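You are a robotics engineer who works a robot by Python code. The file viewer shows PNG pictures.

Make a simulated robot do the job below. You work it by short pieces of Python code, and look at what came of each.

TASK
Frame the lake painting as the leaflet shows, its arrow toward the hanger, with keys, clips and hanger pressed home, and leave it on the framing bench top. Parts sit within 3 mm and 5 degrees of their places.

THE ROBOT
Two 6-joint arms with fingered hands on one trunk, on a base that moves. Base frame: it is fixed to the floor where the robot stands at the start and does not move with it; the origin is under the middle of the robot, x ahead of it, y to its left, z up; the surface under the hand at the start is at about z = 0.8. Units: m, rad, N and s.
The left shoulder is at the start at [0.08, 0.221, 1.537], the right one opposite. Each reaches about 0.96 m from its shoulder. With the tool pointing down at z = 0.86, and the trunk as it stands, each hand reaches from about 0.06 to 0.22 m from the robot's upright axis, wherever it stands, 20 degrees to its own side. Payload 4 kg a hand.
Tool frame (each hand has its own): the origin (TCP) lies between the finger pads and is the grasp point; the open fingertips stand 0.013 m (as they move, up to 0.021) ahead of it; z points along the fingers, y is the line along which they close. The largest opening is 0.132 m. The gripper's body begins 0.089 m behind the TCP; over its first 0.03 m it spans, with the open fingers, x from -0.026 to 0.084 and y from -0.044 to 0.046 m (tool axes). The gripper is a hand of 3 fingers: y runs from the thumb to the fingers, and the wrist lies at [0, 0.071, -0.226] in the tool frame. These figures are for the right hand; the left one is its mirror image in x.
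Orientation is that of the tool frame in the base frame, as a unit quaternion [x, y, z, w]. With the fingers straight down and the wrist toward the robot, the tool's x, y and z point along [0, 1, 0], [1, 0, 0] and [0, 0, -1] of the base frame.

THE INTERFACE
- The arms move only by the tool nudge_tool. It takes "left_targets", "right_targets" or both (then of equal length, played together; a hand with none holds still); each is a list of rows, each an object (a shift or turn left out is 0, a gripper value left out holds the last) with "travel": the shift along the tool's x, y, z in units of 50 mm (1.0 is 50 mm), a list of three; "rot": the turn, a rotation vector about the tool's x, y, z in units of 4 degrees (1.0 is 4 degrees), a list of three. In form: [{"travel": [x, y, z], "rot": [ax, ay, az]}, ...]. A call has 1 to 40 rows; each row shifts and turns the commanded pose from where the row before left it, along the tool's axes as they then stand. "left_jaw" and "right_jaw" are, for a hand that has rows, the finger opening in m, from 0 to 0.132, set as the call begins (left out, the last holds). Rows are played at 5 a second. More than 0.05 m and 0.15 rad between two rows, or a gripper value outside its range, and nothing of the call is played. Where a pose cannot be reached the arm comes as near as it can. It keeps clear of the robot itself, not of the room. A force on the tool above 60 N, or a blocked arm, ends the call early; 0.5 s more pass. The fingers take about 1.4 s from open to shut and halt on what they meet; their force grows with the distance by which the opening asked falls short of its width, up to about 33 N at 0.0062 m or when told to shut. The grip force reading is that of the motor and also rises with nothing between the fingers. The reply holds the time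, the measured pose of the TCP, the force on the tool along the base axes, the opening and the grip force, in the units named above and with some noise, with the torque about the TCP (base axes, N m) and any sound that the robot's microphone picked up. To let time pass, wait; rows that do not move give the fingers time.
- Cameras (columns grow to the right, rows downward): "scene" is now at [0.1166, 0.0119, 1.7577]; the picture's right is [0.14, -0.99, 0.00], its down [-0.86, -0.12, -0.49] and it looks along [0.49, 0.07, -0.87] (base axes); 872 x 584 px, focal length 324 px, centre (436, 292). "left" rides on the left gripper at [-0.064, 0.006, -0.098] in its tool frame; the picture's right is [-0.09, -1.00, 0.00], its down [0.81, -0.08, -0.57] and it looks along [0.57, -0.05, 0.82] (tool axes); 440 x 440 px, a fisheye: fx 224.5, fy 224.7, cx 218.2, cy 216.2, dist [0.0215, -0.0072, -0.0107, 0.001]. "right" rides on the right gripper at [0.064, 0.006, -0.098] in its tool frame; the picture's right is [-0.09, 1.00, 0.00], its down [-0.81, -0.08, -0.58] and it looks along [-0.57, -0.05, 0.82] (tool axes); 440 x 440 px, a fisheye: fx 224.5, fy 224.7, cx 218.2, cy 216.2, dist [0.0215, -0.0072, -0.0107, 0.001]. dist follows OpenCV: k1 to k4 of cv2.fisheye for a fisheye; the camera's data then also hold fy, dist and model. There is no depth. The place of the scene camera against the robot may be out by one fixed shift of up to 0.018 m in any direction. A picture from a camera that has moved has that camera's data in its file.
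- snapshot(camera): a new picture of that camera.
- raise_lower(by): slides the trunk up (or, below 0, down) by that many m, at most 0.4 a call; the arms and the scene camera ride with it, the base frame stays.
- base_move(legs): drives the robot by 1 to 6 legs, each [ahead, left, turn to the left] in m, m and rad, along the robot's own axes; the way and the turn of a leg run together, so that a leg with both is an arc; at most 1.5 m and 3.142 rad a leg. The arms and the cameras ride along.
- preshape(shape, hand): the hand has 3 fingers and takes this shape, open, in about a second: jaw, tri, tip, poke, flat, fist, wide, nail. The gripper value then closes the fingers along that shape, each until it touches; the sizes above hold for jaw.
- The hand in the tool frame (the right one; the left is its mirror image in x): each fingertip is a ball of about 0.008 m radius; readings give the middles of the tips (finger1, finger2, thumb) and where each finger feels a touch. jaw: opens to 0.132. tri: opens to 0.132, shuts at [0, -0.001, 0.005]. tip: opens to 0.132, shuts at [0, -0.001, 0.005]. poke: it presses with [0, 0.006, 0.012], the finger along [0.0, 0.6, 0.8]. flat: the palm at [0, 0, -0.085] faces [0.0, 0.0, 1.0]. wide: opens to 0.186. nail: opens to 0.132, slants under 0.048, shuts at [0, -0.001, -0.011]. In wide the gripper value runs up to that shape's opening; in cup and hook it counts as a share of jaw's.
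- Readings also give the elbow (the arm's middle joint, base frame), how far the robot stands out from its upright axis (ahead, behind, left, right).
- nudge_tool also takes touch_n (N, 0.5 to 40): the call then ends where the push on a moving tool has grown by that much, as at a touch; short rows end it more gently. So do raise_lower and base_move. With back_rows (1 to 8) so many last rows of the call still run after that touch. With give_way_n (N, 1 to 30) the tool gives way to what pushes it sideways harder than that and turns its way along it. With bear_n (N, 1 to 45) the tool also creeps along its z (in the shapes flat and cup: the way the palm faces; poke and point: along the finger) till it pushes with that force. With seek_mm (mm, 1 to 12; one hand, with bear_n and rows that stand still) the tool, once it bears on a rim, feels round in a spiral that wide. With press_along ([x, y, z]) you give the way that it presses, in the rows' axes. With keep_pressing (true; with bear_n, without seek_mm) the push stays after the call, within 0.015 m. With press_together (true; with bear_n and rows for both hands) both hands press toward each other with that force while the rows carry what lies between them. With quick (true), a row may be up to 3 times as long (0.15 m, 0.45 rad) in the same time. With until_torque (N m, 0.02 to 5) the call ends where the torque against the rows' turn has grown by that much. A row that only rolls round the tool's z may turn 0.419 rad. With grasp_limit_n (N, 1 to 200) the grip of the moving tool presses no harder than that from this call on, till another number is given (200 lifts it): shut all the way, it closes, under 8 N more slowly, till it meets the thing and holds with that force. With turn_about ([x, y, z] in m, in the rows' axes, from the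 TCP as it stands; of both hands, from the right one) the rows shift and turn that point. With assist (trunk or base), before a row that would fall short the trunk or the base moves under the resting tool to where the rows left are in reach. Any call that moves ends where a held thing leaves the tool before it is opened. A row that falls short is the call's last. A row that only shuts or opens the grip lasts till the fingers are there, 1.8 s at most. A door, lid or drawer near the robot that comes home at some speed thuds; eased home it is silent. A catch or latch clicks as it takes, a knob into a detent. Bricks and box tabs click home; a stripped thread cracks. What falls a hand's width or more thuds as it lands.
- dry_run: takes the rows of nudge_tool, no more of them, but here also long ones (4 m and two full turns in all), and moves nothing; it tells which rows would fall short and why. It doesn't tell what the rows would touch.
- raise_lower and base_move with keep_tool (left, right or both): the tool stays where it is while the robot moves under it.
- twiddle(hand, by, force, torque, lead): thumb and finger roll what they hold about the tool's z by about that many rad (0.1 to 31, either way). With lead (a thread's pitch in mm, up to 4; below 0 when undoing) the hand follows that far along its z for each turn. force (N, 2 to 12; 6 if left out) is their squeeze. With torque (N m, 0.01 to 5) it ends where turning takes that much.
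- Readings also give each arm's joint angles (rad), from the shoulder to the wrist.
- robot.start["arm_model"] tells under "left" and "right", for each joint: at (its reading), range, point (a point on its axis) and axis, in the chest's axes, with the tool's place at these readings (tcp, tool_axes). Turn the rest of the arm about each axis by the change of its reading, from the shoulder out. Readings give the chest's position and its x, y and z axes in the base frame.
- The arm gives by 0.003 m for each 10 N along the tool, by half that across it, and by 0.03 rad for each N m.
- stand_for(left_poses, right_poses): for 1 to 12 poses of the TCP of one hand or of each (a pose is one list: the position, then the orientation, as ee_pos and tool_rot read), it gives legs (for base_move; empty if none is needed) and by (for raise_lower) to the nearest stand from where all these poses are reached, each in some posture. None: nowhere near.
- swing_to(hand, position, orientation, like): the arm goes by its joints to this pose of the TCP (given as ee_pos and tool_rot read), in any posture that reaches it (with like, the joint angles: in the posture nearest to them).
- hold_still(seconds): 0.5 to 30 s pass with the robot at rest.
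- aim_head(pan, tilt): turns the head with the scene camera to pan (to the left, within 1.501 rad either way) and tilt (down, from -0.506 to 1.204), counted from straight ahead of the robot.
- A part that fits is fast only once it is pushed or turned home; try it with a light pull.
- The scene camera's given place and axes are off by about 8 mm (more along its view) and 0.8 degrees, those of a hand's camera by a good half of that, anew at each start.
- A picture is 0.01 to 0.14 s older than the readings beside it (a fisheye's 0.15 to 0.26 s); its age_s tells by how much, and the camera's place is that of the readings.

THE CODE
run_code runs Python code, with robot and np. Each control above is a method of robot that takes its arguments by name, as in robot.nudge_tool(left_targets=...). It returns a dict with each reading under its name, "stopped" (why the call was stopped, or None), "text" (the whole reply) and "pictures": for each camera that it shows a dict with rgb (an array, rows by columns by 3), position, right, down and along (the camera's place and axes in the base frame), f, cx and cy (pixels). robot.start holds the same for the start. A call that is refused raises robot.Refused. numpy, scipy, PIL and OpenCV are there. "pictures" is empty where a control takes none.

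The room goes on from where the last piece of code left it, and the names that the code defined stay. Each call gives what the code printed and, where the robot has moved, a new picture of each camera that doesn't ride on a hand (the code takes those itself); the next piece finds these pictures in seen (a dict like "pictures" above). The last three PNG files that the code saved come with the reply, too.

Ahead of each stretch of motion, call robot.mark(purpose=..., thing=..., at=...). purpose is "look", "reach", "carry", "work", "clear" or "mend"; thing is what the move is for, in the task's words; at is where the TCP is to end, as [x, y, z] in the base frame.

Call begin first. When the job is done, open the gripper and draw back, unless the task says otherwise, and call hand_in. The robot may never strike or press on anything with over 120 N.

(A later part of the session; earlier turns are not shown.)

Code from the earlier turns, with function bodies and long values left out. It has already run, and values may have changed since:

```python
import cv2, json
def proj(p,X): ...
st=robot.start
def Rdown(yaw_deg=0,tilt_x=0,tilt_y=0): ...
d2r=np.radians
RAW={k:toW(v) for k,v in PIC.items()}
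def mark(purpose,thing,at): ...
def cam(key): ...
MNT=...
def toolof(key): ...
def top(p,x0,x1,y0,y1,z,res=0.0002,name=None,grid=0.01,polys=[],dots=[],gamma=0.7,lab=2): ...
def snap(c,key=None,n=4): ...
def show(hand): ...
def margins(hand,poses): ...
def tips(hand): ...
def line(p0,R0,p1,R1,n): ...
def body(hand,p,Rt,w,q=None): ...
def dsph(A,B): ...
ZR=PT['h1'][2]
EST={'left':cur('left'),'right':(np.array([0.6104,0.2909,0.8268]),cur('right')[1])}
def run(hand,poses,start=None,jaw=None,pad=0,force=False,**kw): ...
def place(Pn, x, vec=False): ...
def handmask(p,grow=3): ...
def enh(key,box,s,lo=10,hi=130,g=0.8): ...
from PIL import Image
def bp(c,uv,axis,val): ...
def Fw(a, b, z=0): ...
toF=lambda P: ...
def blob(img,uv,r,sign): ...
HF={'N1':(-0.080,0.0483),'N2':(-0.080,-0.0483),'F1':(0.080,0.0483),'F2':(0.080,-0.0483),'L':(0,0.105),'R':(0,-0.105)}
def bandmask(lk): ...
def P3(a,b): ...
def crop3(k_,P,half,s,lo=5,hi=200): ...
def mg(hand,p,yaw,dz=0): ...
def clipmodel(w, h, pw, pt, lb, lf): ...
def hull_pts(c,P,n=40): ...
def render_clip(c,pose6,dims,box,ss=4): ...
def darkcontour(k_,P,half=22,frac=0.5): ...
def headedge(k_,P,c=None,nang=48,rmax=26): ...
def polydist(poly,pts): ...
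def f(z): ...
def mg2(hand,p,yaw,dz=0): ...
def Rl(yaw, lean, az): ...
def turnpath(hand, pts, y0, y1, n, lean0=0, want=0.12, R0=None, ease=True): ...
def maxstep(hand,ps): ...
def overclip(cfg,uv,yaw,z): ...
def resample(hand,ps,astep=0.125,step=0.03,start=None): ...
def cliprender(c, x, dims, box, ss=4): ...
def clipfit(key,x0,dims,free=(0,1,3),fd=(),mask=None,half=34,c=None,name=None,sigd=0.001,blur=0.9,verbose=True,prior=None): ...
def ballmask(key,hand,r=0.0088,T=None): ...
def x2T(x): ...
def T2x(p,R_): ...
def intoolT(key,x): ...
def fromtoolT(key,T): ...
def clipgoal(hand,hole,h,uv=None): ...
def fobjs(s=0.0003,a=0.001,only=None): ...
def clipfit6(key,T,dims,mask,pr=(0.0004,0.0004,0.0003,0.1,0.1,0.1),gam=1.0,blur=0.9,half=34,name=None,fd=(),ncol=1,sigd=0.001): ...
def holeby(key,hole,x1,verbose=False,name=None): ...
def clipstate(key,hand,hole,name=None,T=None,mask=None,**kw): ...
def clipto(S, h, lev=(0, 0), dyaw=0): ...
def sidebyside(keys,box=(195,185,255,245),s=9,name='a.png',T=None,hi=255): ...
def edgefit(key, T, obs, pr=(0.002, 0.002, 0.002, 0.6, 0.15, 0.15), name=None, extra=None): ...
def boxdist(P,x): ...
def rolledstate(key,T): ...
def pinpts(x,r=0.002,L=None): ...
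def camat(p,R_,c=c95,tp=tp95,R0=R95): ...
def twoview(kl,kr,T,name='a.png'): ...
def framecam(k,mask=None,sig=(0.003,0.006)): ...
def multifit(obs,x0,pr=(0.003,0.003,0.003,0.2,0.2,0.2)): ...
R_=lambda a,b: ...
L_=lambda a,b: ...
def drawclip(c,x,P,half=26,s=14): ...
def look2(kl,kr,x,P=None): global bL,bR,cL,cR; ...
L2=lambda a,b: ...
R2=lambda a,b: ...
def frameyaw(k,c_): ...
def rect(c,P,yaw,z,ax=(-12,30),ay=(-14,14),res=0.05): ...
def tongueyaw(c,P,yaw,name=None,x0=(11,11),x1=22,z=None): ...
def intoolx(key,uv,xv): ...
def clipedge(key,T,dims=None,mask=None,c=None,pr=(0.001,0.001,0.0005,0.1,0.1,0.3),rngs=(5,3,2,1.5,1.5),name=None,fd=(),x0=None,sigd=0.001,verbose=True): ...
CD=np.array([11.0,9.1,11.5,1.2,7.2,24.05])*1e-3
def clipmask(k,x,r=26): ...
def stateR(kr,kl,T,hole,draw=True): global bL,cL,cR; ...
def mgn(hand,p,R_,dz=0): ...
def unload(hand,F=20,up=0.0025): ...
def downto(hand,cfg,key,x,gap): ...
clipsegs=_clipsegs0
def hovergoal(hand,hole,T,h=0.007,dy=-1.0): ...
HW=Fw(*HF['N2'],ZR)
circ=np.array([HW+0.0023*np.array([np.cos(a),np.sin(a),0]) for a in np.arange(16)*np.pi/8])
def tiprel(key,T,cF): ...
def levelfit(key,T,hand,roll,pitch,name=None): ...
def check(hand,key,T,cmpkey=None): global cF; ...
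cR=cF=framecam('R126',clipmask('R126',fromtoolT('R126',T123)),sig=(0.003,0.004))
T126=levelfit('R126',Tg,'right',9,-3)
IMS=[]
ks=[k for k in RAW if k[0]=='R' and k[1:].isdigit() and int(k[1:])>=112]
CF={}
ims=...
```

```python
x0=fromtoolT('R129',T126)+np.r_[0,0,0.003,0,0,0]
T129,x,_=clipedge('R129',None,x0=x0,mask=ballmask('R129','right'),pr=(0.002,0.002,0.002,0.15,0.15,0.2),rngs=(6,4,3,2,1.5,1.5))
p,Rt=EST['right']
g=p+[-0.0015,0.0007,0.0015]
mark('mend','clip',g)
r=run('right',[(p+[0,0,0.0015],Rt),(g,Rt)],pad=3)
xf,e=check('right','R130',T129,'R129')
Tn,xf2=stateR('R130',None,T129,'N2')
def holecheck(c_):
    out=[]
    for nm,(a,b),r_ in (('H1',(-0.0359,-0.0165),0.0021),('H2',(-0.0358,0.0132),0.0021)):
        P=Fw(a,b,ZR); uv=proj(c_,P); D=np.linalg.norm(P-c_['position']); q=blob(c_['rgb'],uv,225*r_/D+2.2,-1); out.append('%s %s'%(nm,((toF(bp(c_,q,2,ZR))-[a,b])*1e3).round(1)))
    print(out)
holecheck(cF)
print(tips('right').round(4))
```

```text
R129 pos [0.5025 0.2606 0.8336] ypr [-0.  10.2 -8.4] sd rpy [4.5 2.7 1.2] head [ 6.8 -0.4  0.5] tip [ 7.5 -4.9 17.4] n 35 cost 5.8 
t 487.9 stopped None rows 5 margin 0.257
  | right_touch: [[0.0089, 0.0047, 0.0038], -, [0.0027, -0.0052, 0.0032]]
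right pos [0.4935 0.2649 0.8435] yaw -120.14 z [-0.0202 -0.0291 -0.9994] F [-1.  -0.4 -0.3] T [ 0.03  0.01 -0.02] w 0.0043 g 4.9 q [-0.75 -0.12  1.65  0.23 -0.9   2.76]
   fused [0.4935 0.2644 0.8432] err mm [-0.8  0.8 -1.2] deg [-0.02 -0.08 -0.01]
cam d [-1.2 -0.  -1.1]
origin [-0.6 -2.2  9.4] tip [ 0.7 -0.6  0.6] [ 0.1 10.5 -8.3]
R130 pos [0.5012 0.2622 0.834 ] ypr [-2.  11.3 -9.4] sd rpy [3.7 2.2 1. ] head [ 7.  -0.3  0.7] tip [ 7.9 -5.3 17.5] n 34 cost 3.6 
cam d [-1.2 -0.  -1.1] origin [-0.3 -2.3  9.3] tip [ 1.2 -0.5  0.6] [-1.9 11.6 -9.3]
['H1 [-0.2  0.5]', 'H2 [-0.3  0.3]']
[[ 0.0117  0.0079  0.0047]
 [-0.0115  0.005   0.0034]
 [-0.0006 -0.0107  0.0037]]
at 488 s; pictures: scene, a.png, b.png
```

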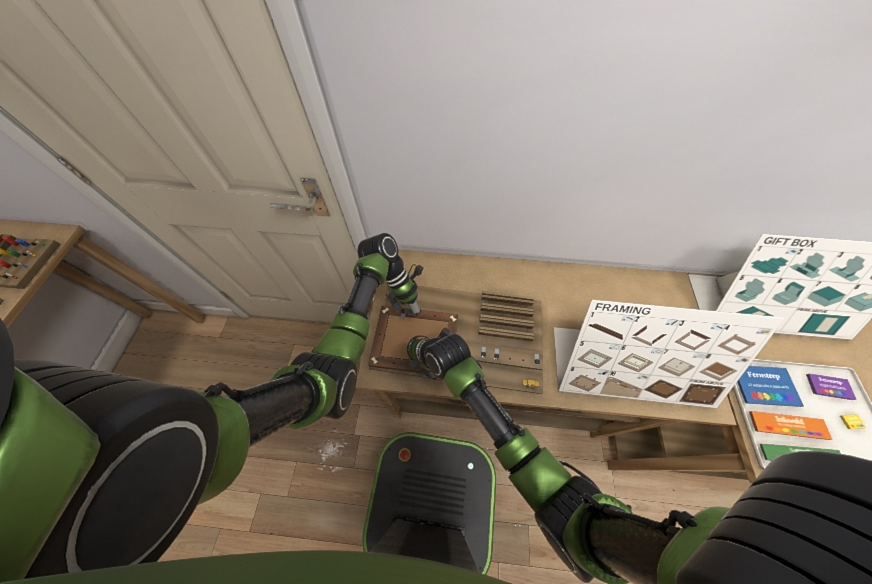

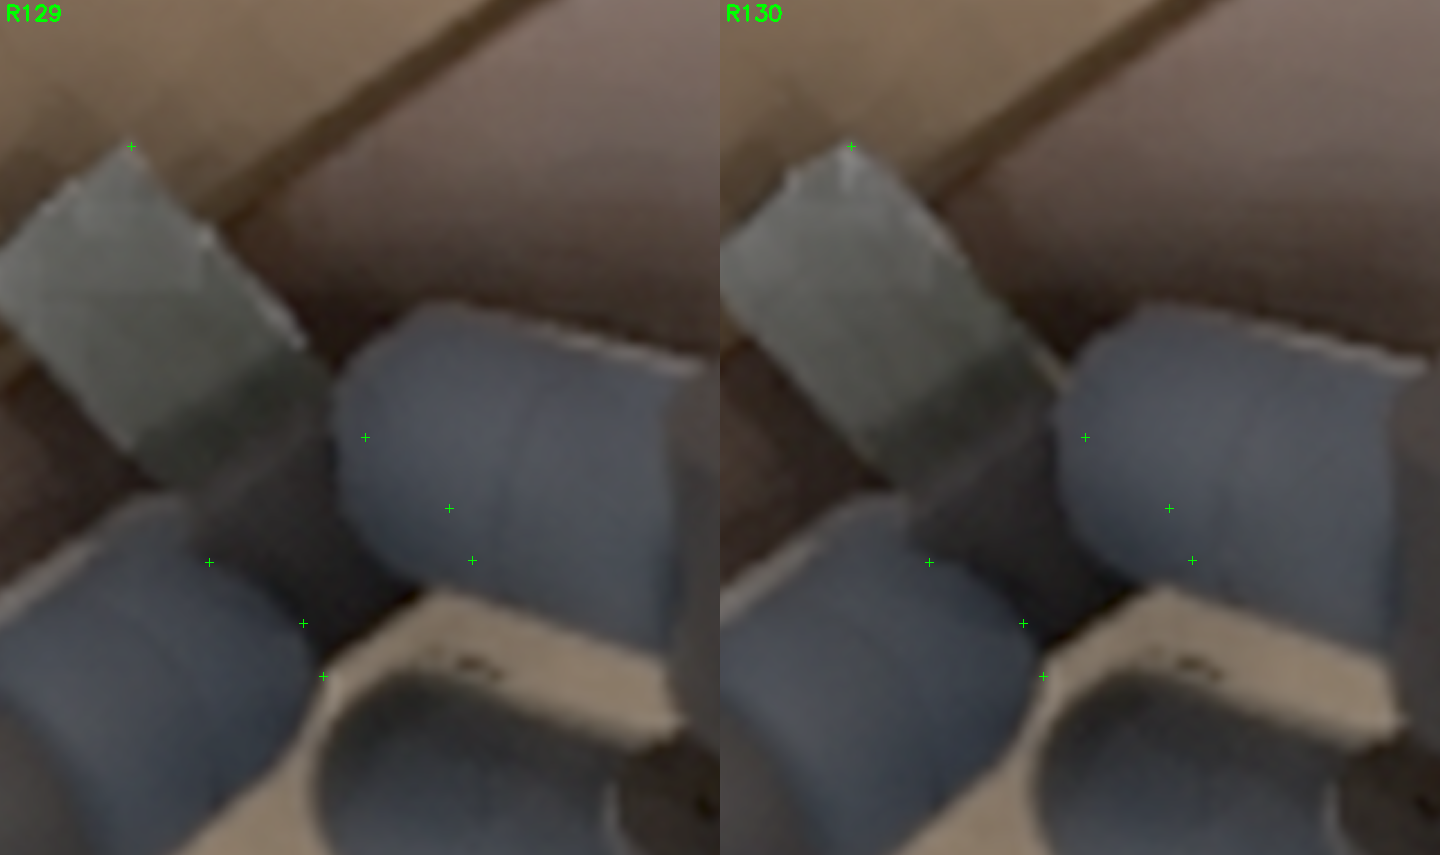

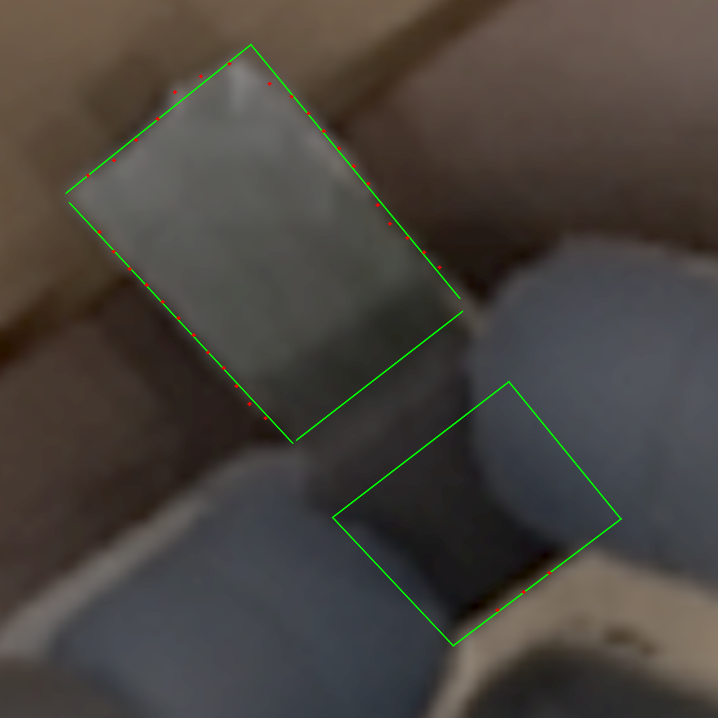

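```python
T130=Tn
p,Rt=EST['right']
g=p+[-0.001,0.0001,-0.0026]
mark('carry','clip',g)
r=run('right',[(p+[-0.001,0.0001,0],Rt),(p+[-0.001,0.0001,0],Rt),(p+[-0.001,0.0001,-0.0009],Rt),(p+[-0.001,0.0001,-0.0018],Rt),(g,Rt)],pad=3,touch_n=3)
xf,e=check('right','R131',T130,'R130')
Tn,xf2=stateR('R131',None,T130,'N2')
holecheck(cF)
print(tips('right').round(4))
```

```text
t 489.7 stopped None rows 8 margin 0.253
  | right_touch: [[0.0092, 0.0051, 0.0038], -, [0.0031, -0.0048, 0.0035]]
right pos [0.4924 0.264  0.8419] yaw -120.14 z [-0.0202 -0.0291 -0.9994] F [-0.2  0.1  1.7] T [0.   0.01 0.05] w 0.0029 g 4.8 q [-0.76 -0.12  1.64  0.23 -0.89  2.76]
   fused [0.4922 0.2635 0.8413] err mm [-1.1 -0.2 -0.5] deg [ 0.04  0.11 -0.01]
cam d [-1.2  0.7 -0.7]
origin [-1.6 -2.5  7.2] tip [-0.1 -0.7 -1.5] [-1.9 11.7 -9.2]
R131 pos [0.4992 0.2615 0.8322] ypr [  2.3  11.  -11. ] sd rpy [3.8 3.2 1.1] head [ 6.5 -0.   0.2] tip [ 7.6 -5.2 16.9] n 32 cost 6.7 
cam d [-1.2  0.7 -0.7] origin [-2.  -2.4  7.8] tip [-0.4 -0.6 -0.9] [  2.4  11.3 -11. ]
['H1 [-0.2  0. ]', 'H2 [-0.4  0.3]']
[[ 0.0118  0.0073  0.0049]
 [-0.0115  0.005   0.0034]
 [-0.0004 -0.0083  0.0032]]
at 490 s; pictures: scene, a.png, b.png
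```

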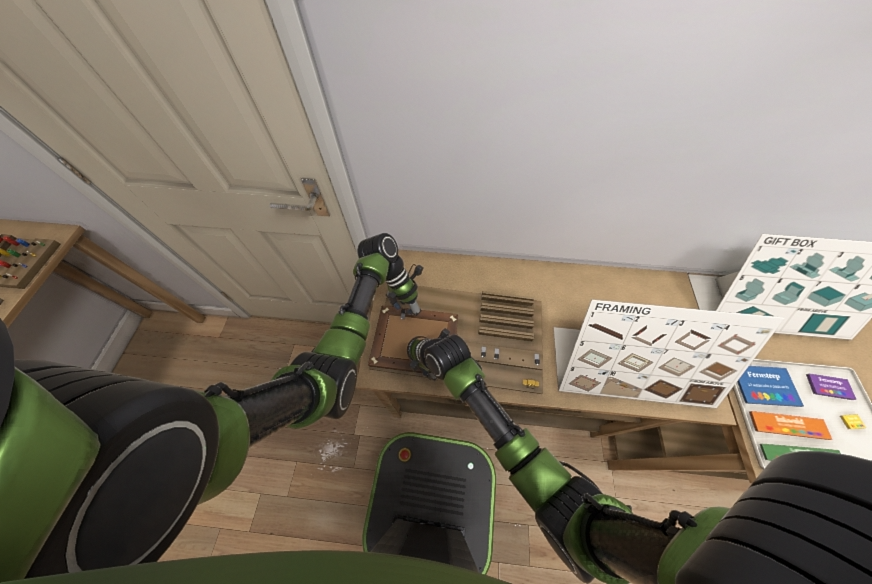

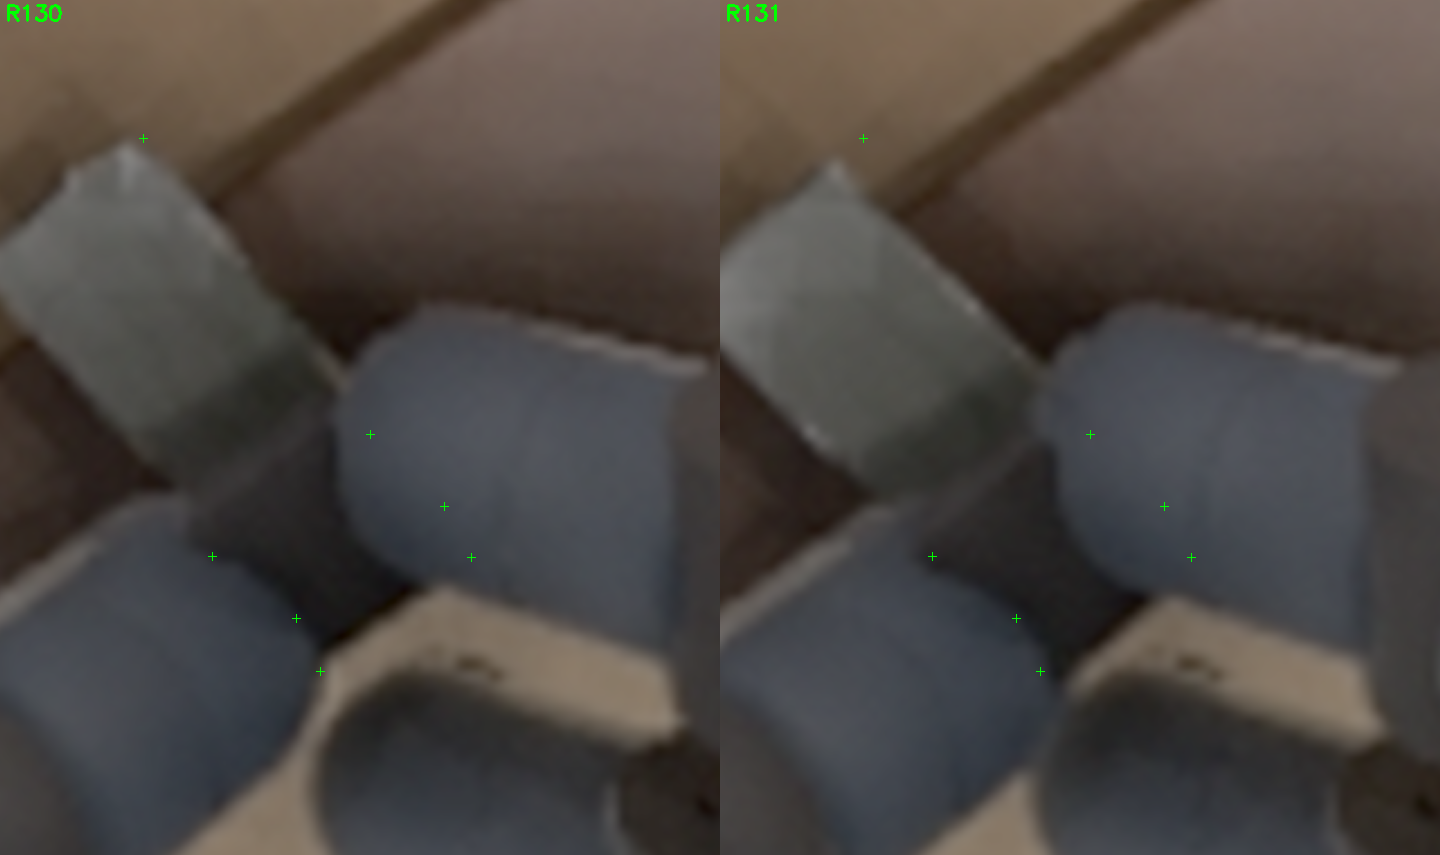

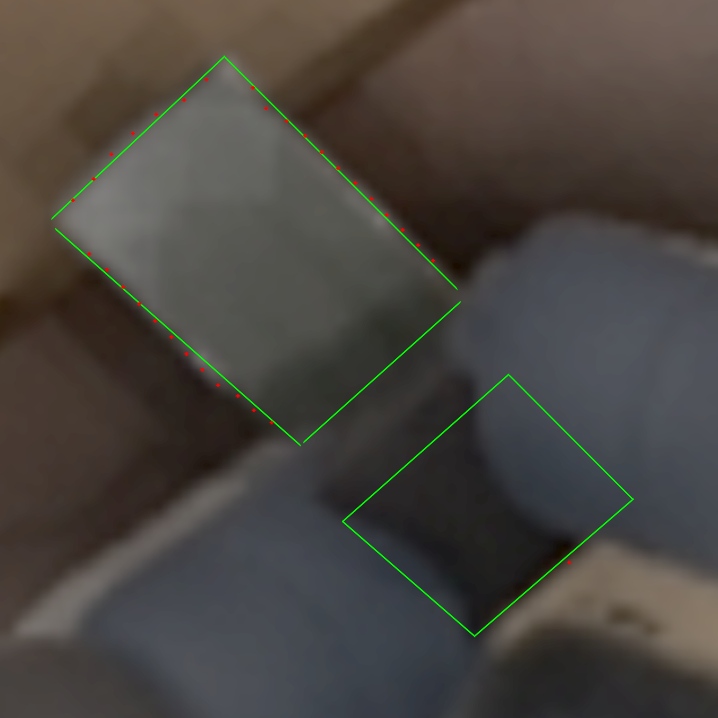

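```python
IMS=[]
for x_,lab in ((np.r_[0,0,0.000,0.05,0,0],'0'),(np.r_[0,0,0.002,0.05,0.1,0],'up2 roll+'),(np.r_[0,0,0.002,0.05,0.2,0],'up2 roll++')):
    x0=fromtoolT('R131',T130)+x_
    Tn,x,_=clipedge('R131',None,x0=x0,mask=ballmask('R131','right'),pr=(0.002,0.002,0.002,0.2,0.2,0.2),rngs=(6,4,3,2,1.5,1.5),name='')
    tiprel('R131',Tn,cF)
Image.fromarray(np.hstack([cv2.resize(i,None,fx=0.85,fy=0.85) for i in IMS])).save('a.png')
snap('right','R132',n=12)
Image.fromarray(np.hstack([enh(k,(170,145,240,225),13,15,100,0.7) for k in ('R130','R132')])).save('b.png')
print(st['text'] if 'text' in st else '')
```

```text
R131 pos [0.4995 0.2611 0.8334] ypr [  2.1  10.6 -10.9] sd rpy [5.2 3.  1.1] head [ 6.9  0.1 -0.9] tip [ 8.  -5.  15.8] n 31 cost 5.3 
origin [-1.7 -2.7  8.9] tip [-0.1 -1.   0.2] [  2.3  10.9 -11. ]
R131 pos [0.4997 0.2611 0.8338] ypr [  1.9  13.1 -10.8] sd rpy [5.6 2.6 1.1] head [ 7.2  0.3 -1.3] tip [ 8.  -5.3 15.3] n 33 cost 5.4 
origin [-1.6 -2.8  9.4] tip [ 0.  -0.6  0.8] [  2.   13.4 -10.9]
R131 pos [0.4995 0.2609 0.8341] ypr [ 2.7 17.4 -9. ] sd rpy [6.3 3.5 1. ] head [ 7.8  0.9 -1.5] tip [ 7.3 -5.5 14.8] n 31 cost 5.2 
origin [-1.7 -2.9  9.7] tip [-0.5 -0.1  1.2] [ 2.9 17.7 -9.1]
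time: 489.7
left_ee_pos: [0.6146, 0.4305, 0.856]
left_tool_rot: [0.216, 0.976, 0.019, 0.004]
left_wrist_force: [0.2, 0.3, -0.6]
left_mean force: [0.14, -0.18, 0.11]
left_torque: [0.03, -0.02, -0.05]
left_width: 0.0195
left_finger_force: 0.1
left_shape: tip
left_fingertips: [[-0.0119, 0.0162, 0.0047], [0.0114, 0.0189, 0.0047], [0.0008, -0.0189, 0.0044]]
left_joint angles: [-0.028, 0.265, 0.0, 1.232, 0.579, -1.819, 1.103]
left_elbow: [0.302, 0.458, 1.1523]
right_ee_pos: [0.4588, 0.3188, 0.8419]
right_tool_rot: [0.979, -0.204, -0.005, 0.017]
right_wrist_force: [-0.2, 0.1, 1.7]
right_mean force: [-0.38, 0.18, 1.08]
right_torque: [0.0, 0.01, 0.05]
right_width: 0.0029
right_finger_force: 4.8
right_shape: tip
right_fingertips: [[0.0118, 0.0073, 0.0049], [-0.0115, 0.005, 0.0034], [-0.0004, -0.0083, 0.0032]]
right_touch: [[0.0092, 0.0051, 0.0038], -, [0.0031, -0.0048, 0.0035]]
right_joint angles: [-0.756, -0.119, 0.0, 1.642, 0.232, -0.894, 2.763]
right_elbow: [0.2154, 0.0008, 1.127]
right joints allow a turn about the tool's z of: [0.0, -2.094]
trunk travel left (down, up): [-0.754, 0.086]
robot x, y, heading: [0.1135, 0.2177, 0.114]
stands out: [0.605, 0.29, 0.295, 0.322]
chest position: [0.1149, 0.2183, 1.5012]
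chest axes: [[0.9936, 0.1129, -0.0018], [-0.1129, 0.9936, -0.0004], [0.0017, 0.0006, 1.0]]
head pan, tilt: [0.138, 1.052]
at 490 s; pictures: a.png, b.png
```

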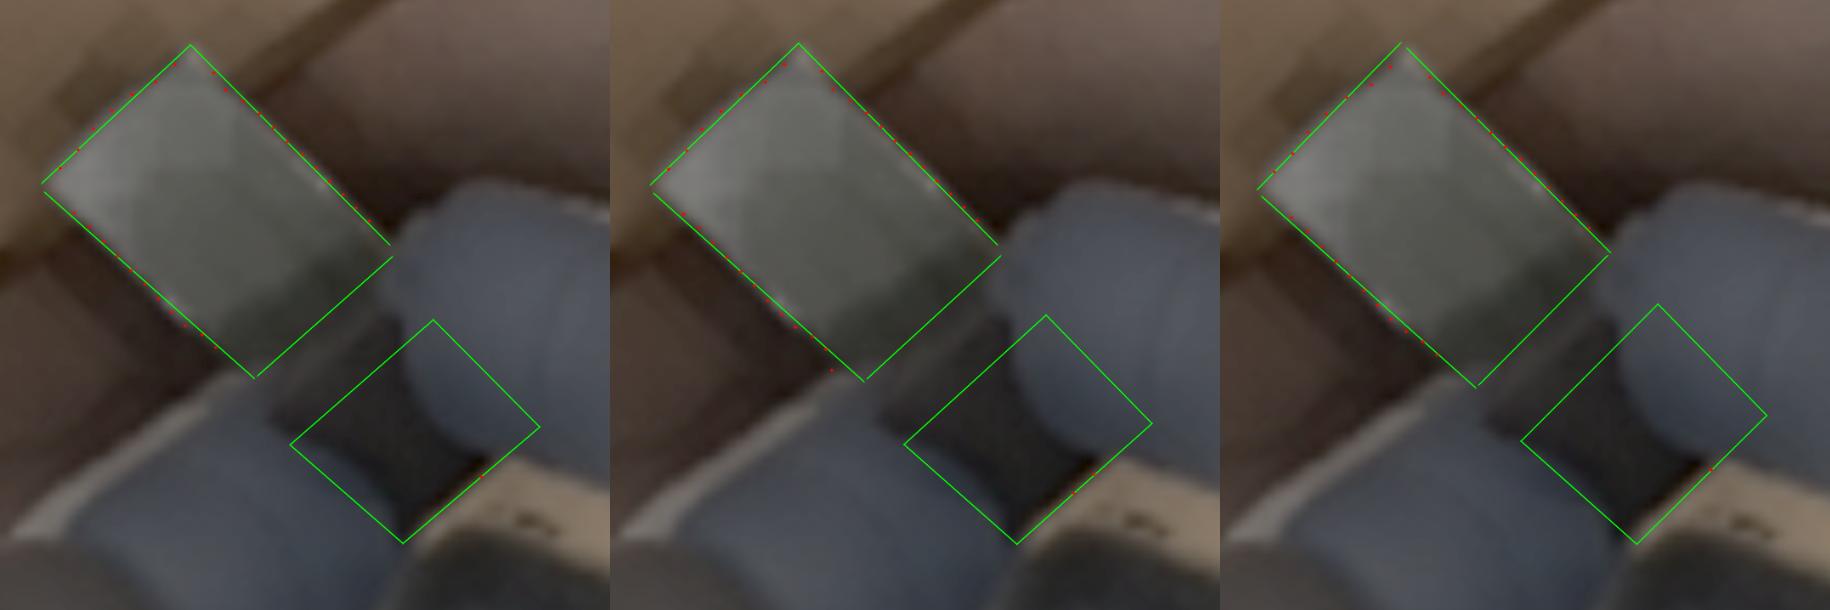

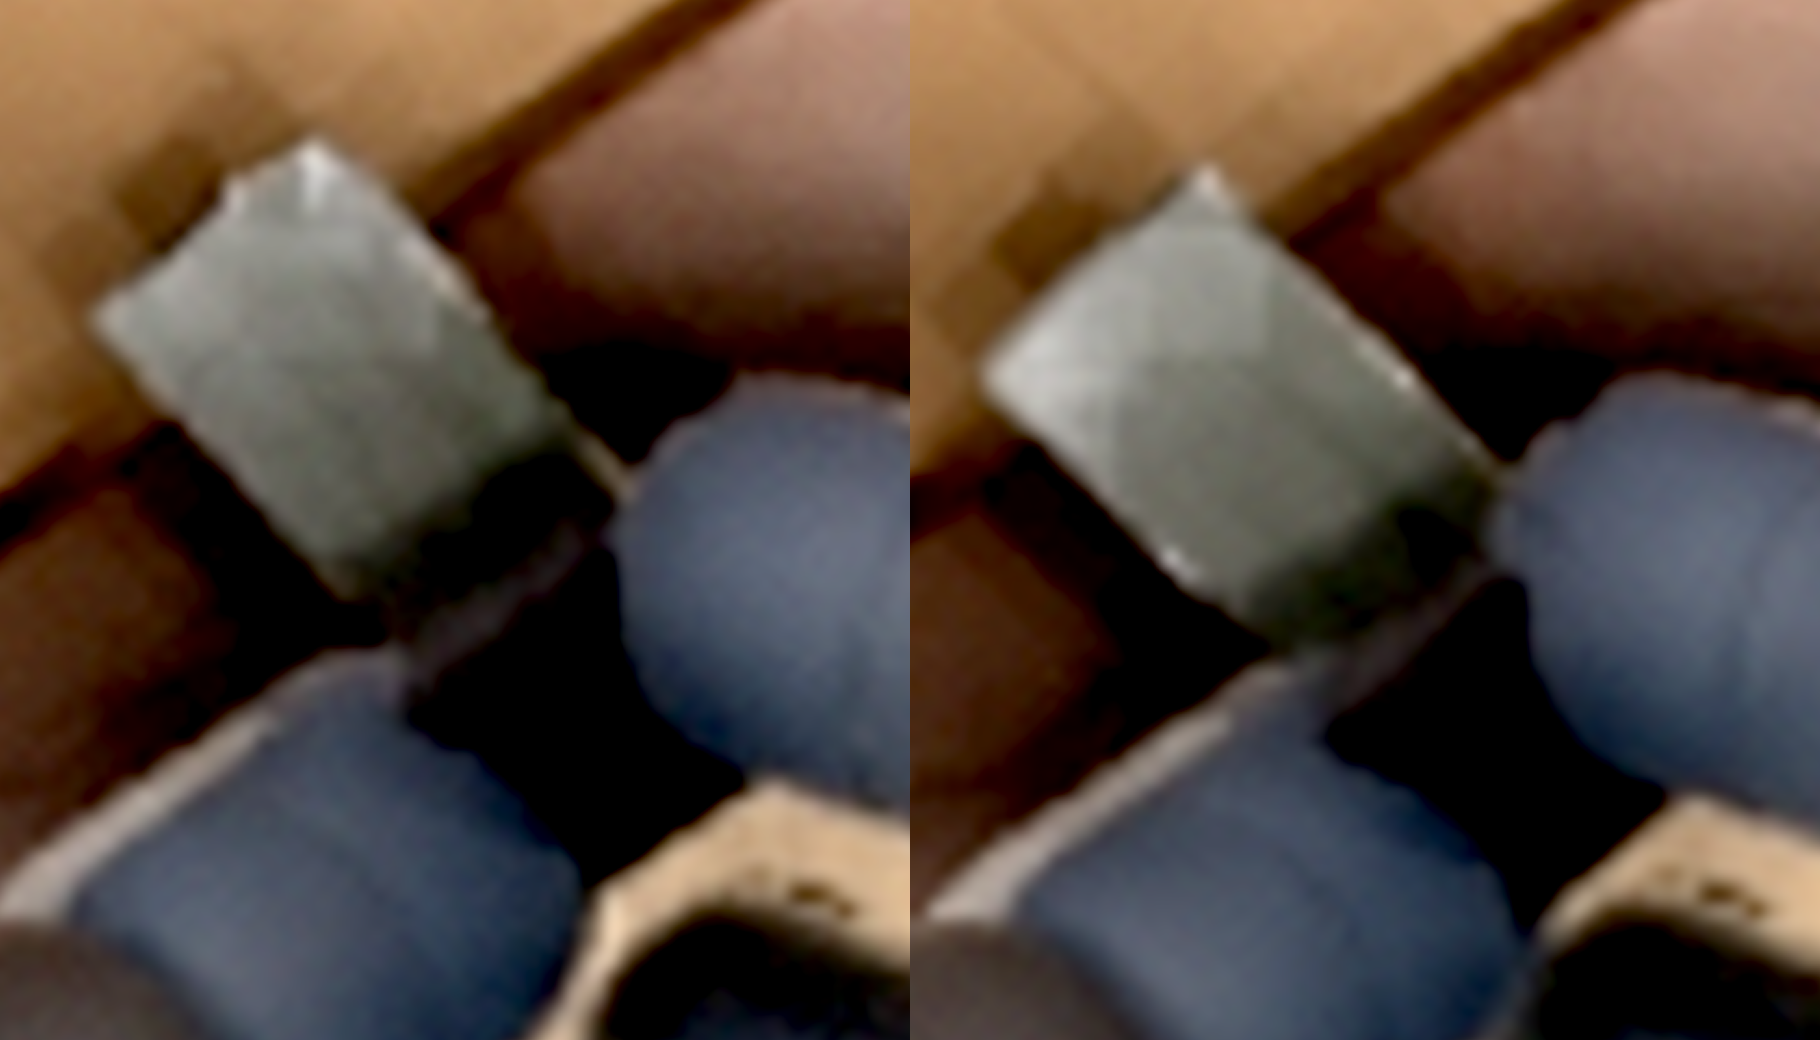

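```python
for az in (30,40,50):
  for d in (0.07,0.09,0.11):
    for lean in (0,10,20):
        yaw=az+90
        P=np.r_[HW[:2]+d*np.array([np.cos(d2r(az)),np.sin(d2r(az))]),0.848]
        R_=Rdown(yaw,0,lean)
        cp=P+R_@MNT['L'][0]
        m=mgn('left',P,R_)
        A=body('left',P,R_,0.017); B=body('right',*EST['right'],0.004)
        v=cp-HW
        print(az,d,lean,'m',m,'clr %.3f'%dsph(A,B),'camdist %.3f elev %.0f'%(np.linalg.norm(v),np.degrees(np.arcsin(v[2]/np.linalg.norm(v)))))
```

```text
30 0.07 0 m 0.86 clr -0.017 camdist 0.181 elev 42
30 0.07 10 m 0.76 clr 0.002 camdist 0.185 elev 36
30 0.07 20 m 0.64 clr 0.015 camdist 0.189 elev 30
30 0.09 0 m 0.89 clr 0.003 camdist 0.196 elev 38
30 0.09 10 m 0.74 clr 0.022 camdist 0.202 elev 33
30 0.09 20 m 0.62 clr 0.032 camdist 0.206 elev 27
30 0.11 0 m 0.84 clr 0.023 camdist 0.212 elev 35
30 0.11 10 m 0.72 clr 0.042 camdist 0.219 elev 30
30 0.11 20 m 0.58 clr 0.050 camdist 0.224 elev 25
40 0.07 0 m 0.69 clr -0.018 camdist 0.181 elev 42
40 0.07 10 m 0.72 clr 0.001 camdist 0.185 elev 36
40 0.07 20 m 0.72 clr 0.014 camdist 0.189 elev 30
40 0.09 0 m 0.74 clr 0.002 camdist 0.196 elev 38
40 0.09 10 m 0.76 clr 0.021 camdist 0.202 elev 33
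40 0.09 20 m 0.7 clr 0.030 camdist 0.206 elev 27
40 0.11 0 m 0.78 clr 0.022 camdist 0.212 elev 35
40 0.11 10 m 0.79 clr 0.041 camdist 0.219 elev 30
40 0.11 20 m 0.68 clr 0.048 camdist 0.224 elev 25
50 0.07 0 m 0.49 clr -0.018 camdist 0.181 elev 42
50 0.07 10 m 0.57 clr 0.001 camdist 0.185 elev 36
50 0.07 20 m 0.61 clr 0.016 camdist 0.189 elev 30
50 0.09 0 m 0.55 clr 0.002 camdist 0.196 elev 38
50 0.09 10 m 0.62 clr 0.021 camdist 0.202 elev 33
50 0.09 20 m 0.64 clr 0.030 camdist 0.206 elev 27
50 0.11 0 m 0.61 clr 0.022 camdist 0.212 elev 35
50 0.11 10 m 0.66 clr 0.041 camdist 0.219 elev 30
50 0.11 20 m 0.68 clr 0.046 camdist 0.224 elev 25
at 490 s; pictures: none, as the robot has not moved
```

```python
for az in (35,45):
  for d in (0.05,0.06,0.07):
    for lean in (30,40,50):
        yaw=az+90
        P=np.r_[HW[:2]+d*np.array([np.cos(d2r(az)),np.sin(d2r(az))]),0.852]
        R_=Rdown(yaw,0,lean)
        cp=P+R_@MNT['L'][0]
        m=mgn('left',P,R_)
        A=body('left',P,R_,0.03); B=body('right',*EST['right'],0.004)
        v=cp-HW
        print(az,d,lean,'m',m,'clr %.3f'%dsph(A,B),'low %.3f'%(A[:,2]-A[:,3]).min(),'camdist %.3f elev %.0f'%(np.linalg.norm(v),np.degrees(np.arcsin(v[2]/np.linalg.norm(v)))),cp.round(3))
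```

```text
35 0.05 30 m 0.59 clr -0.001 low 0.834 camdist 0.174 elev 28 [0.622 0.358 0.905]
35 0.05 40 m 0.47 clr -0.000 low 0.832 camdist 0.173 elev 21 [0.629 0.363 0.886]
35 0.05 50 m 0.29 clr 0.001 low 0.832 camdist 0.171 elev 14 [0.632 0.365 0.866]
35 0.06 30 m 0.58 clr 0.009 low 0.834 camdist 0.183 elev 26 [0.631 0.364 0.905]
35 0.06 40 m 0.45 clr 0.009 low 0.832 camdist 0.183 elev 20 [0.637 0.368 0.886]
35 0.06 50 m 0.26 clr 0.010 low 0.832 camdist 0.181 elev 14 [0.64  0.371 0.866]
35 0.07 30 m 0.57 clr 0.016 low 0.834 camdist 0.192 elev 25 [0.639 0.37  0.905]
35 0.07 40 m 0.42 clr 0.016 low 0.832 camdist 0.192 elev 19 [0.645 0.374 0.886]
35 0.07 50 m 0.24 clr 0.014 low 0.832 camdist 0.191 elev 13 [0.649 0.377 0.866]
45 0.05 30 m 0.63 clr -0.000 low 0.834 camdist 0.174 elev 28 [0.604 0.378 0.905]
45 0.05 40 m 0.57 clr 0.000 low 0.832 camdist 0.173 elev 21 [0.61  0.384 0.886]
45 0.05 50 m 0.39 clr 0.001 low 0.832 camdist 0.171 elev 14 [0.613 0.387 0.866]
45 0.06 30 m 0.65 clr 0.008 low 0.834 camdist 0.183 elev 26 [0.611 0.385 0.905]
45 0.06 40 m 0.55 clr 0.008 low 0.832 camdist 0.183 elev 20 [0.617 0.391 0.886]
45 0.06 50 m 0.37 clr 0.009 low 0.832 camdist 0.181 elev 14 [0.62  0.394 0.866]
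45 0.07 30 m 0.66 clr 0.016 low 0.834 camdist 0.192 elev 25 [0.618 0.392 0.905]
45 0.07 40 m 0.52 clr 0.014 low 0.832 camdist 0.192 elev 19 [0.624 0.398 0.886]
45 0.07 50 m 0.34 clr 0.013 low 0.832 camdist 0.191 elev 13 [0.627 0.401 0.866]
at 490 s; pictures: none, as the robot has not moved
```

```python
az=40; d=0.085
P=np.r_[HW[:2]+d*np.array([np.cos(d2r(az)),np.sin(d2r(az))]),0.852]; R_=Rdown(az+90,0,20)
ps=resample('left',line(*EST['left'],P,R_,12),0.12)
print(len(ps),margins('left',ps),min(dsph(body('left',*a,0.02),body('right',*EST['right'],0.004)) for a in ps))
mark('look','clip',P)
r=run('left',ps,pad=3)
show('right')
c=snap('left','L163',n=12); snap('right','R133',n=6)
cL=framecam('L163',handmask(cam('L163')),sig=(0.003,0.004)); print(((cL['position']-c['position'])*1e3).round(1))
x0=fromtoolT('R133',T130)+np.r_[0,0,0.001,0.05,0.05,0]
T133,x,_=clipedge('R133',None,x0=x0,mask=ballmask('R133','right'),pr=(0.002,0.002,0.002,0.2,0.2,0.2),rngs=(6,4,3,2,1.5,1.5))
cF=framecam('R133',clipmask('R133',x),sig=(0.003,0.004)); xf,e=tiprel('R133',T133,cF)
im,bL=drawclip(cL,xf,HW+[0.004,0.0,0.006],half=24,s=19); Image.fromarray(im).save('a.png')
Image.fromarray(cv2.resize(c['rgb'],None,fx=2,fy=2,interpolation=cv2.INTER_CUBIC)).save('b.png')
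```

```text
11 (0.227, 0.11) 0.024303513856842127
t 492.6 stopped None rows 14 margin 0.227
left pos [0.5658 0.3211 0.8511] yaw 129.95 z [-0.2574 -0.219  -0.9412] F [-1.3 -0.3  0.8] T [0.   0.01 0.02] w 0.0195 g 0.0 q [ 0.   -0.05  1.55  0.75 -1.31  2.26]
   fused [0.5668 0.3211 0.8517] err mm [ 1.7  1.5 -0.3] deg [ 0.04 -0.26  0.05]
right pos [0.4926 0.264  0.8418] yaw -120.14 z [-0.0202 -0.0291 -0.9994] F [0.1 0.2 1.8] T [-0.01  0.01 -0.03] w 0.0022 g 3.9 q [-0.75 -0.12  1.64  0.23 -0.89  2.76]
[-4.5  0.1 -0.8]
R133 pos [0.4993 0.2612 0.8328] ypr [  2.7   9.9 -10.4] sd rpy [5.  2.8 1. ] head [ 6.6  0.2 -0.5] tip [ 7.6 -4.6 16.3] n 32 cost 3.1 
origin [-2.2 -2.5  8.4] tip [-0.7 -0.9 -0.3] [  2.9  10.2 -10.4]
at 493 s; pictures: scene, a.png, b.png
```

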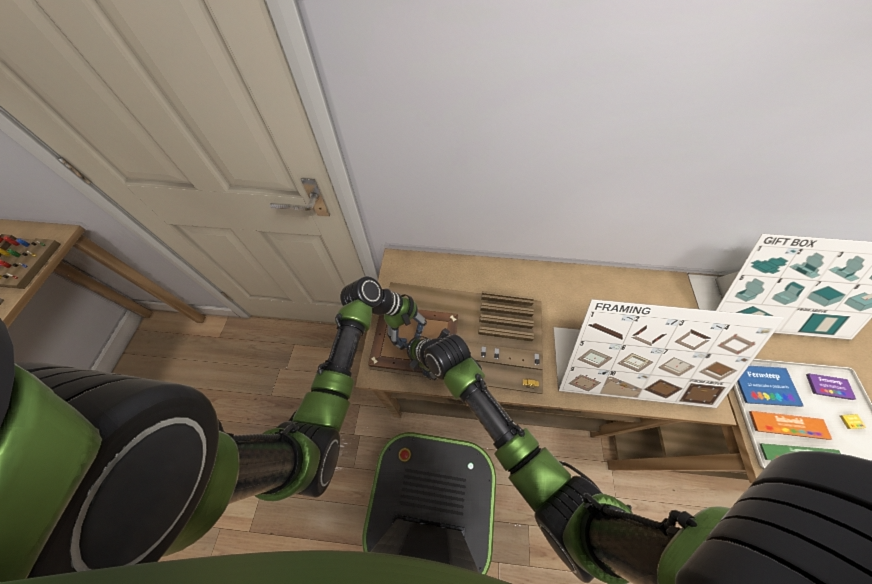

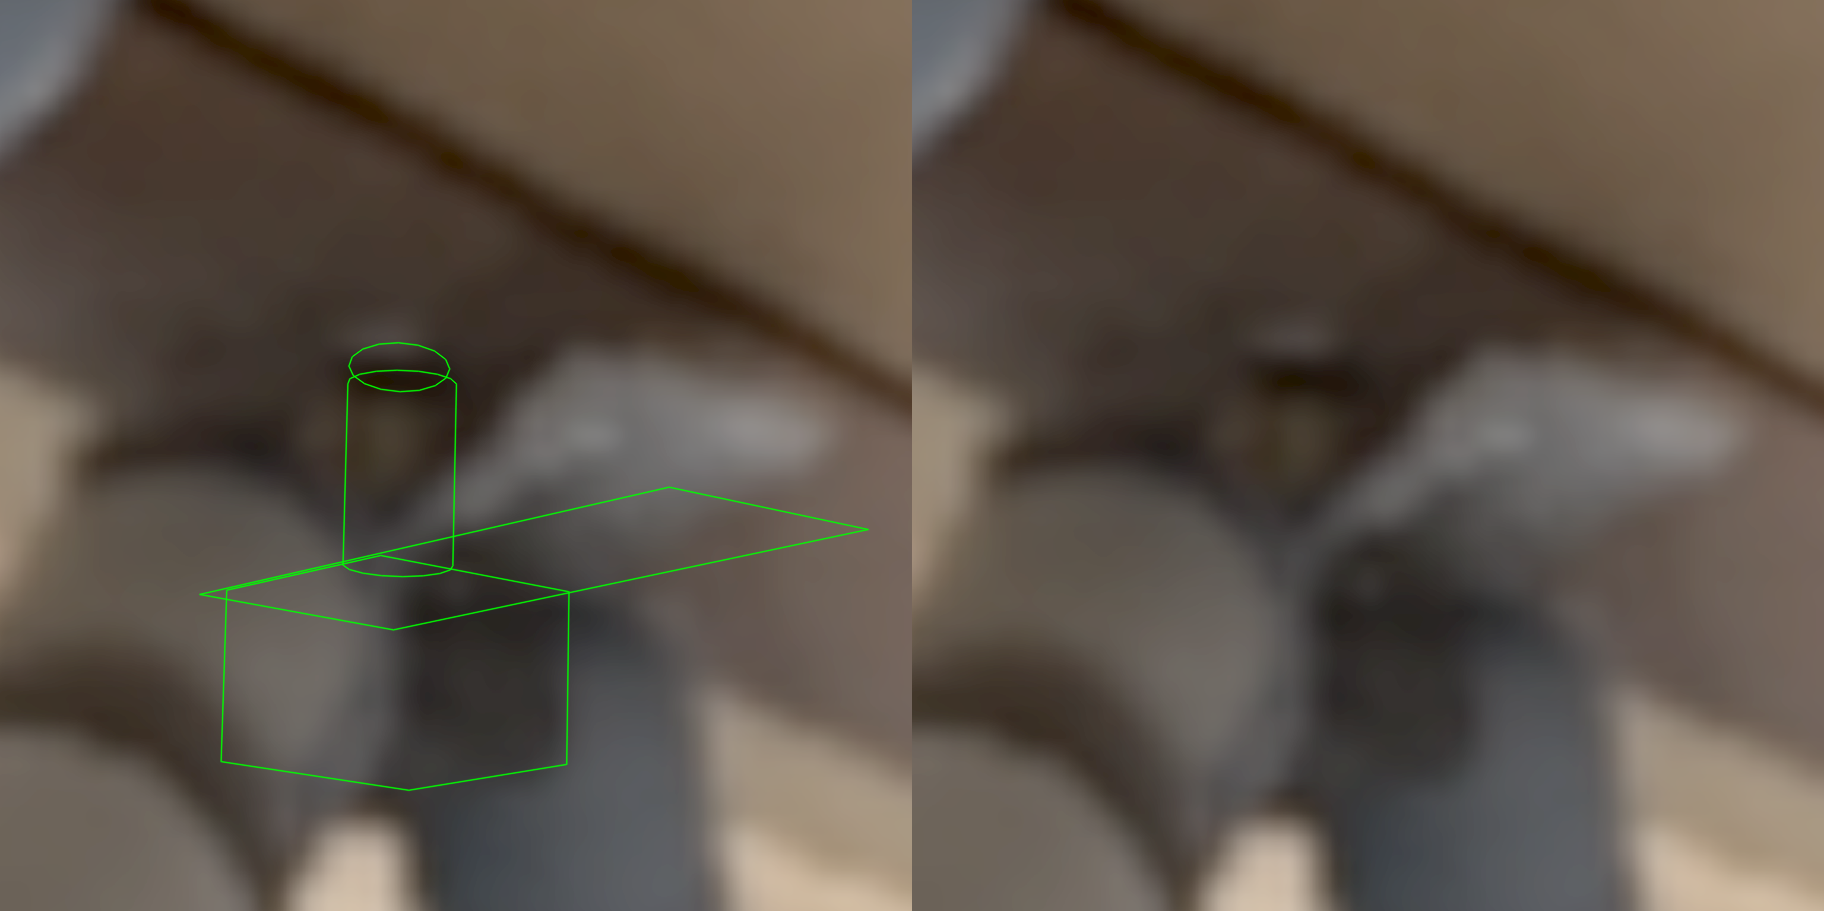

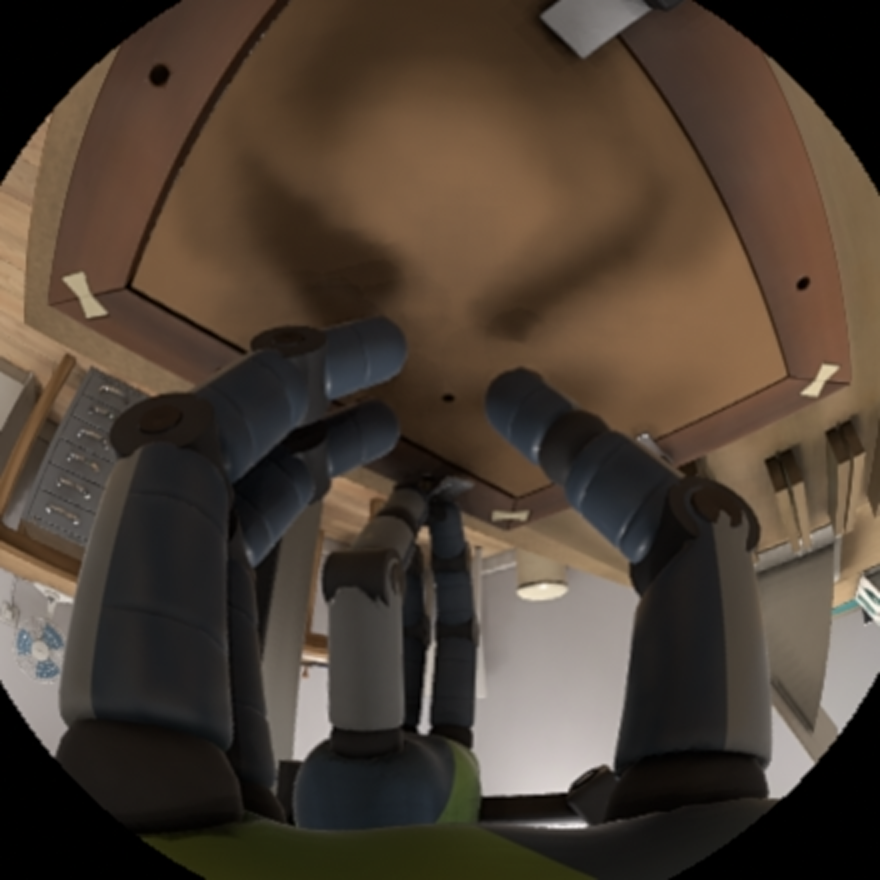

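```python
uv=proj(cL,HW+[0.004,0,0.006]); b=(int(uv[0])-20,int(uv[1])-18,int(uv[0])+22,int(uv[1])+18); print(b)
im=enh('L163',b,28,15,110,0.8); Image.fromarray(im).save('a.png')
```

```text
(196, 225, 238, 261)
at 493 s; pictures: a.png
```

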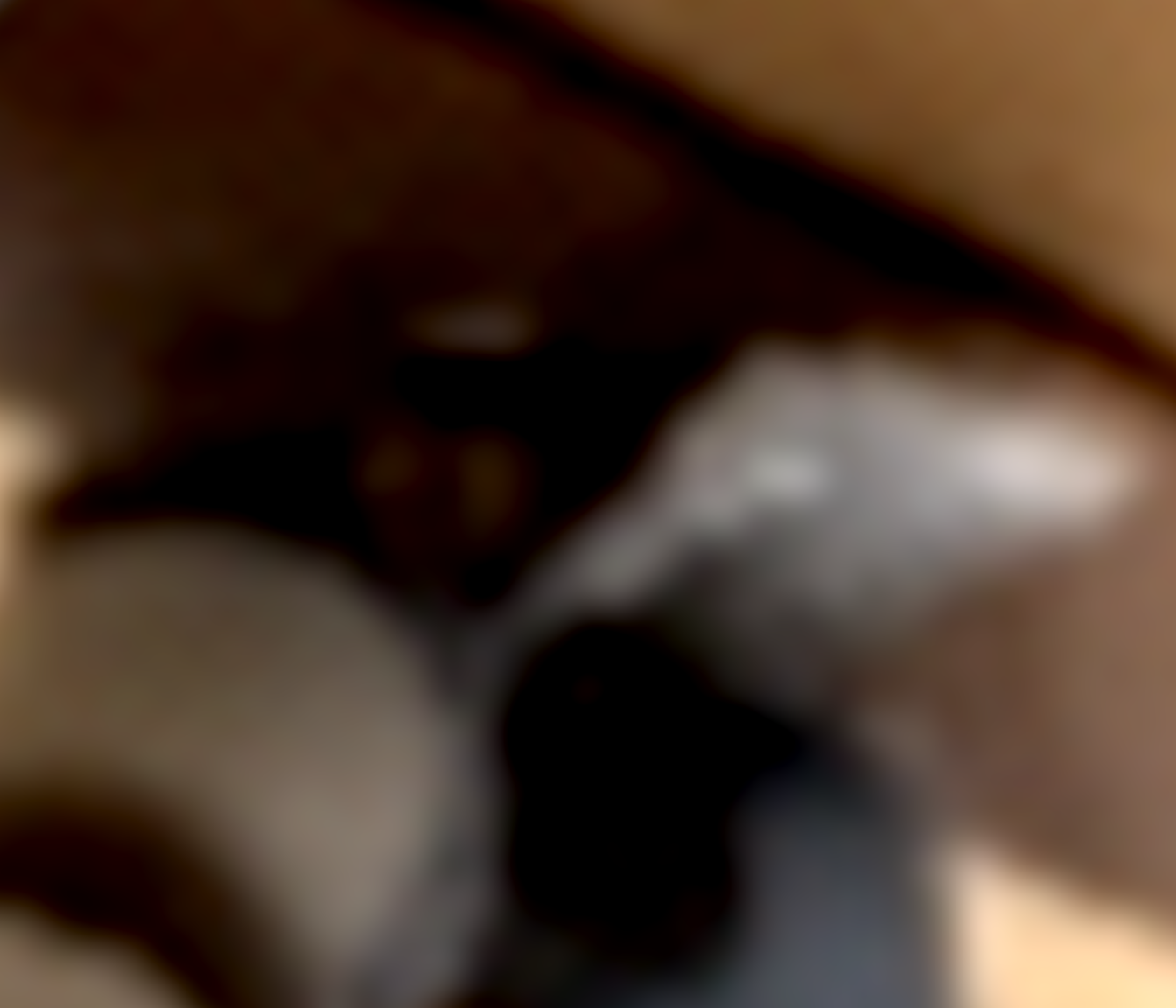

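```python
hd,pl=clipmodel(*CD)
def robs(c,xf):
    o=[]
    for k,a,b in clipsegs(CD,xf,c):
        if k in('tip','side','hbt'):
            for f_ in ((0.1,0.9) if k!='hbt' else (0.5,)): o.append((c,a,b,proj(c,place(np.array([a+(b-a)*f_]),xf))[0]))
    return o
px=lambda x,y:np.array([196+x/28,225+y/28])
obs=robs(cF,xf)+[(cL,pl[0],pl[0],px(750,335)),(cL,(pl[1]+pl[5])/2,(pl[1]+pl[5])/2,px(1165,450)),(cL,pl[0],pl[3],px(650,445)),(cL,pl[0],pl[3],px(540,560)),(cL,pl[5],pl[6],px(1040,545)),(cL,pl[5],pl[6],px(900,630))]
x2=multifit(obs,xf,pr=(0.005,0.005,0.005,0.3,0.3,0.3))
print('origin',((x2[:3]-HW)*1e3).round(1),'tip',((place(np.array([[0,0,-0.009]]),x2)[0]-HW)*1e3).round(1),np.degrees(x2[3:]).round(1))
im,bL=drawclip(cL,x2,HW+[0.004,0.0,0.006],half=24,s=19); Image.fromarray(im).save('a.png')
im,_=drawclip(cF,x2,HW+[0.008,0.0,0.01],half=36,s=12); Image.fromarray(im).save('b.png')
```

```text
res [-1.   2.   0.8  0.8 -2.5 -0.   2.6  5.5 -0.7 -2.8 -0.8  0.9 -0.9 -1.   0.4 -0.2 -0.2  0.4  0.4 -0.4  1. ] sd [0.14 0.24 0.52] [0.8 1.7 1.6]
origin [-3.4 -3.7 10.4] tip [-4.4 -3.2  1.5] [10.1  4.   6.2]
at 493 s; pictures: a.png, b.png
```

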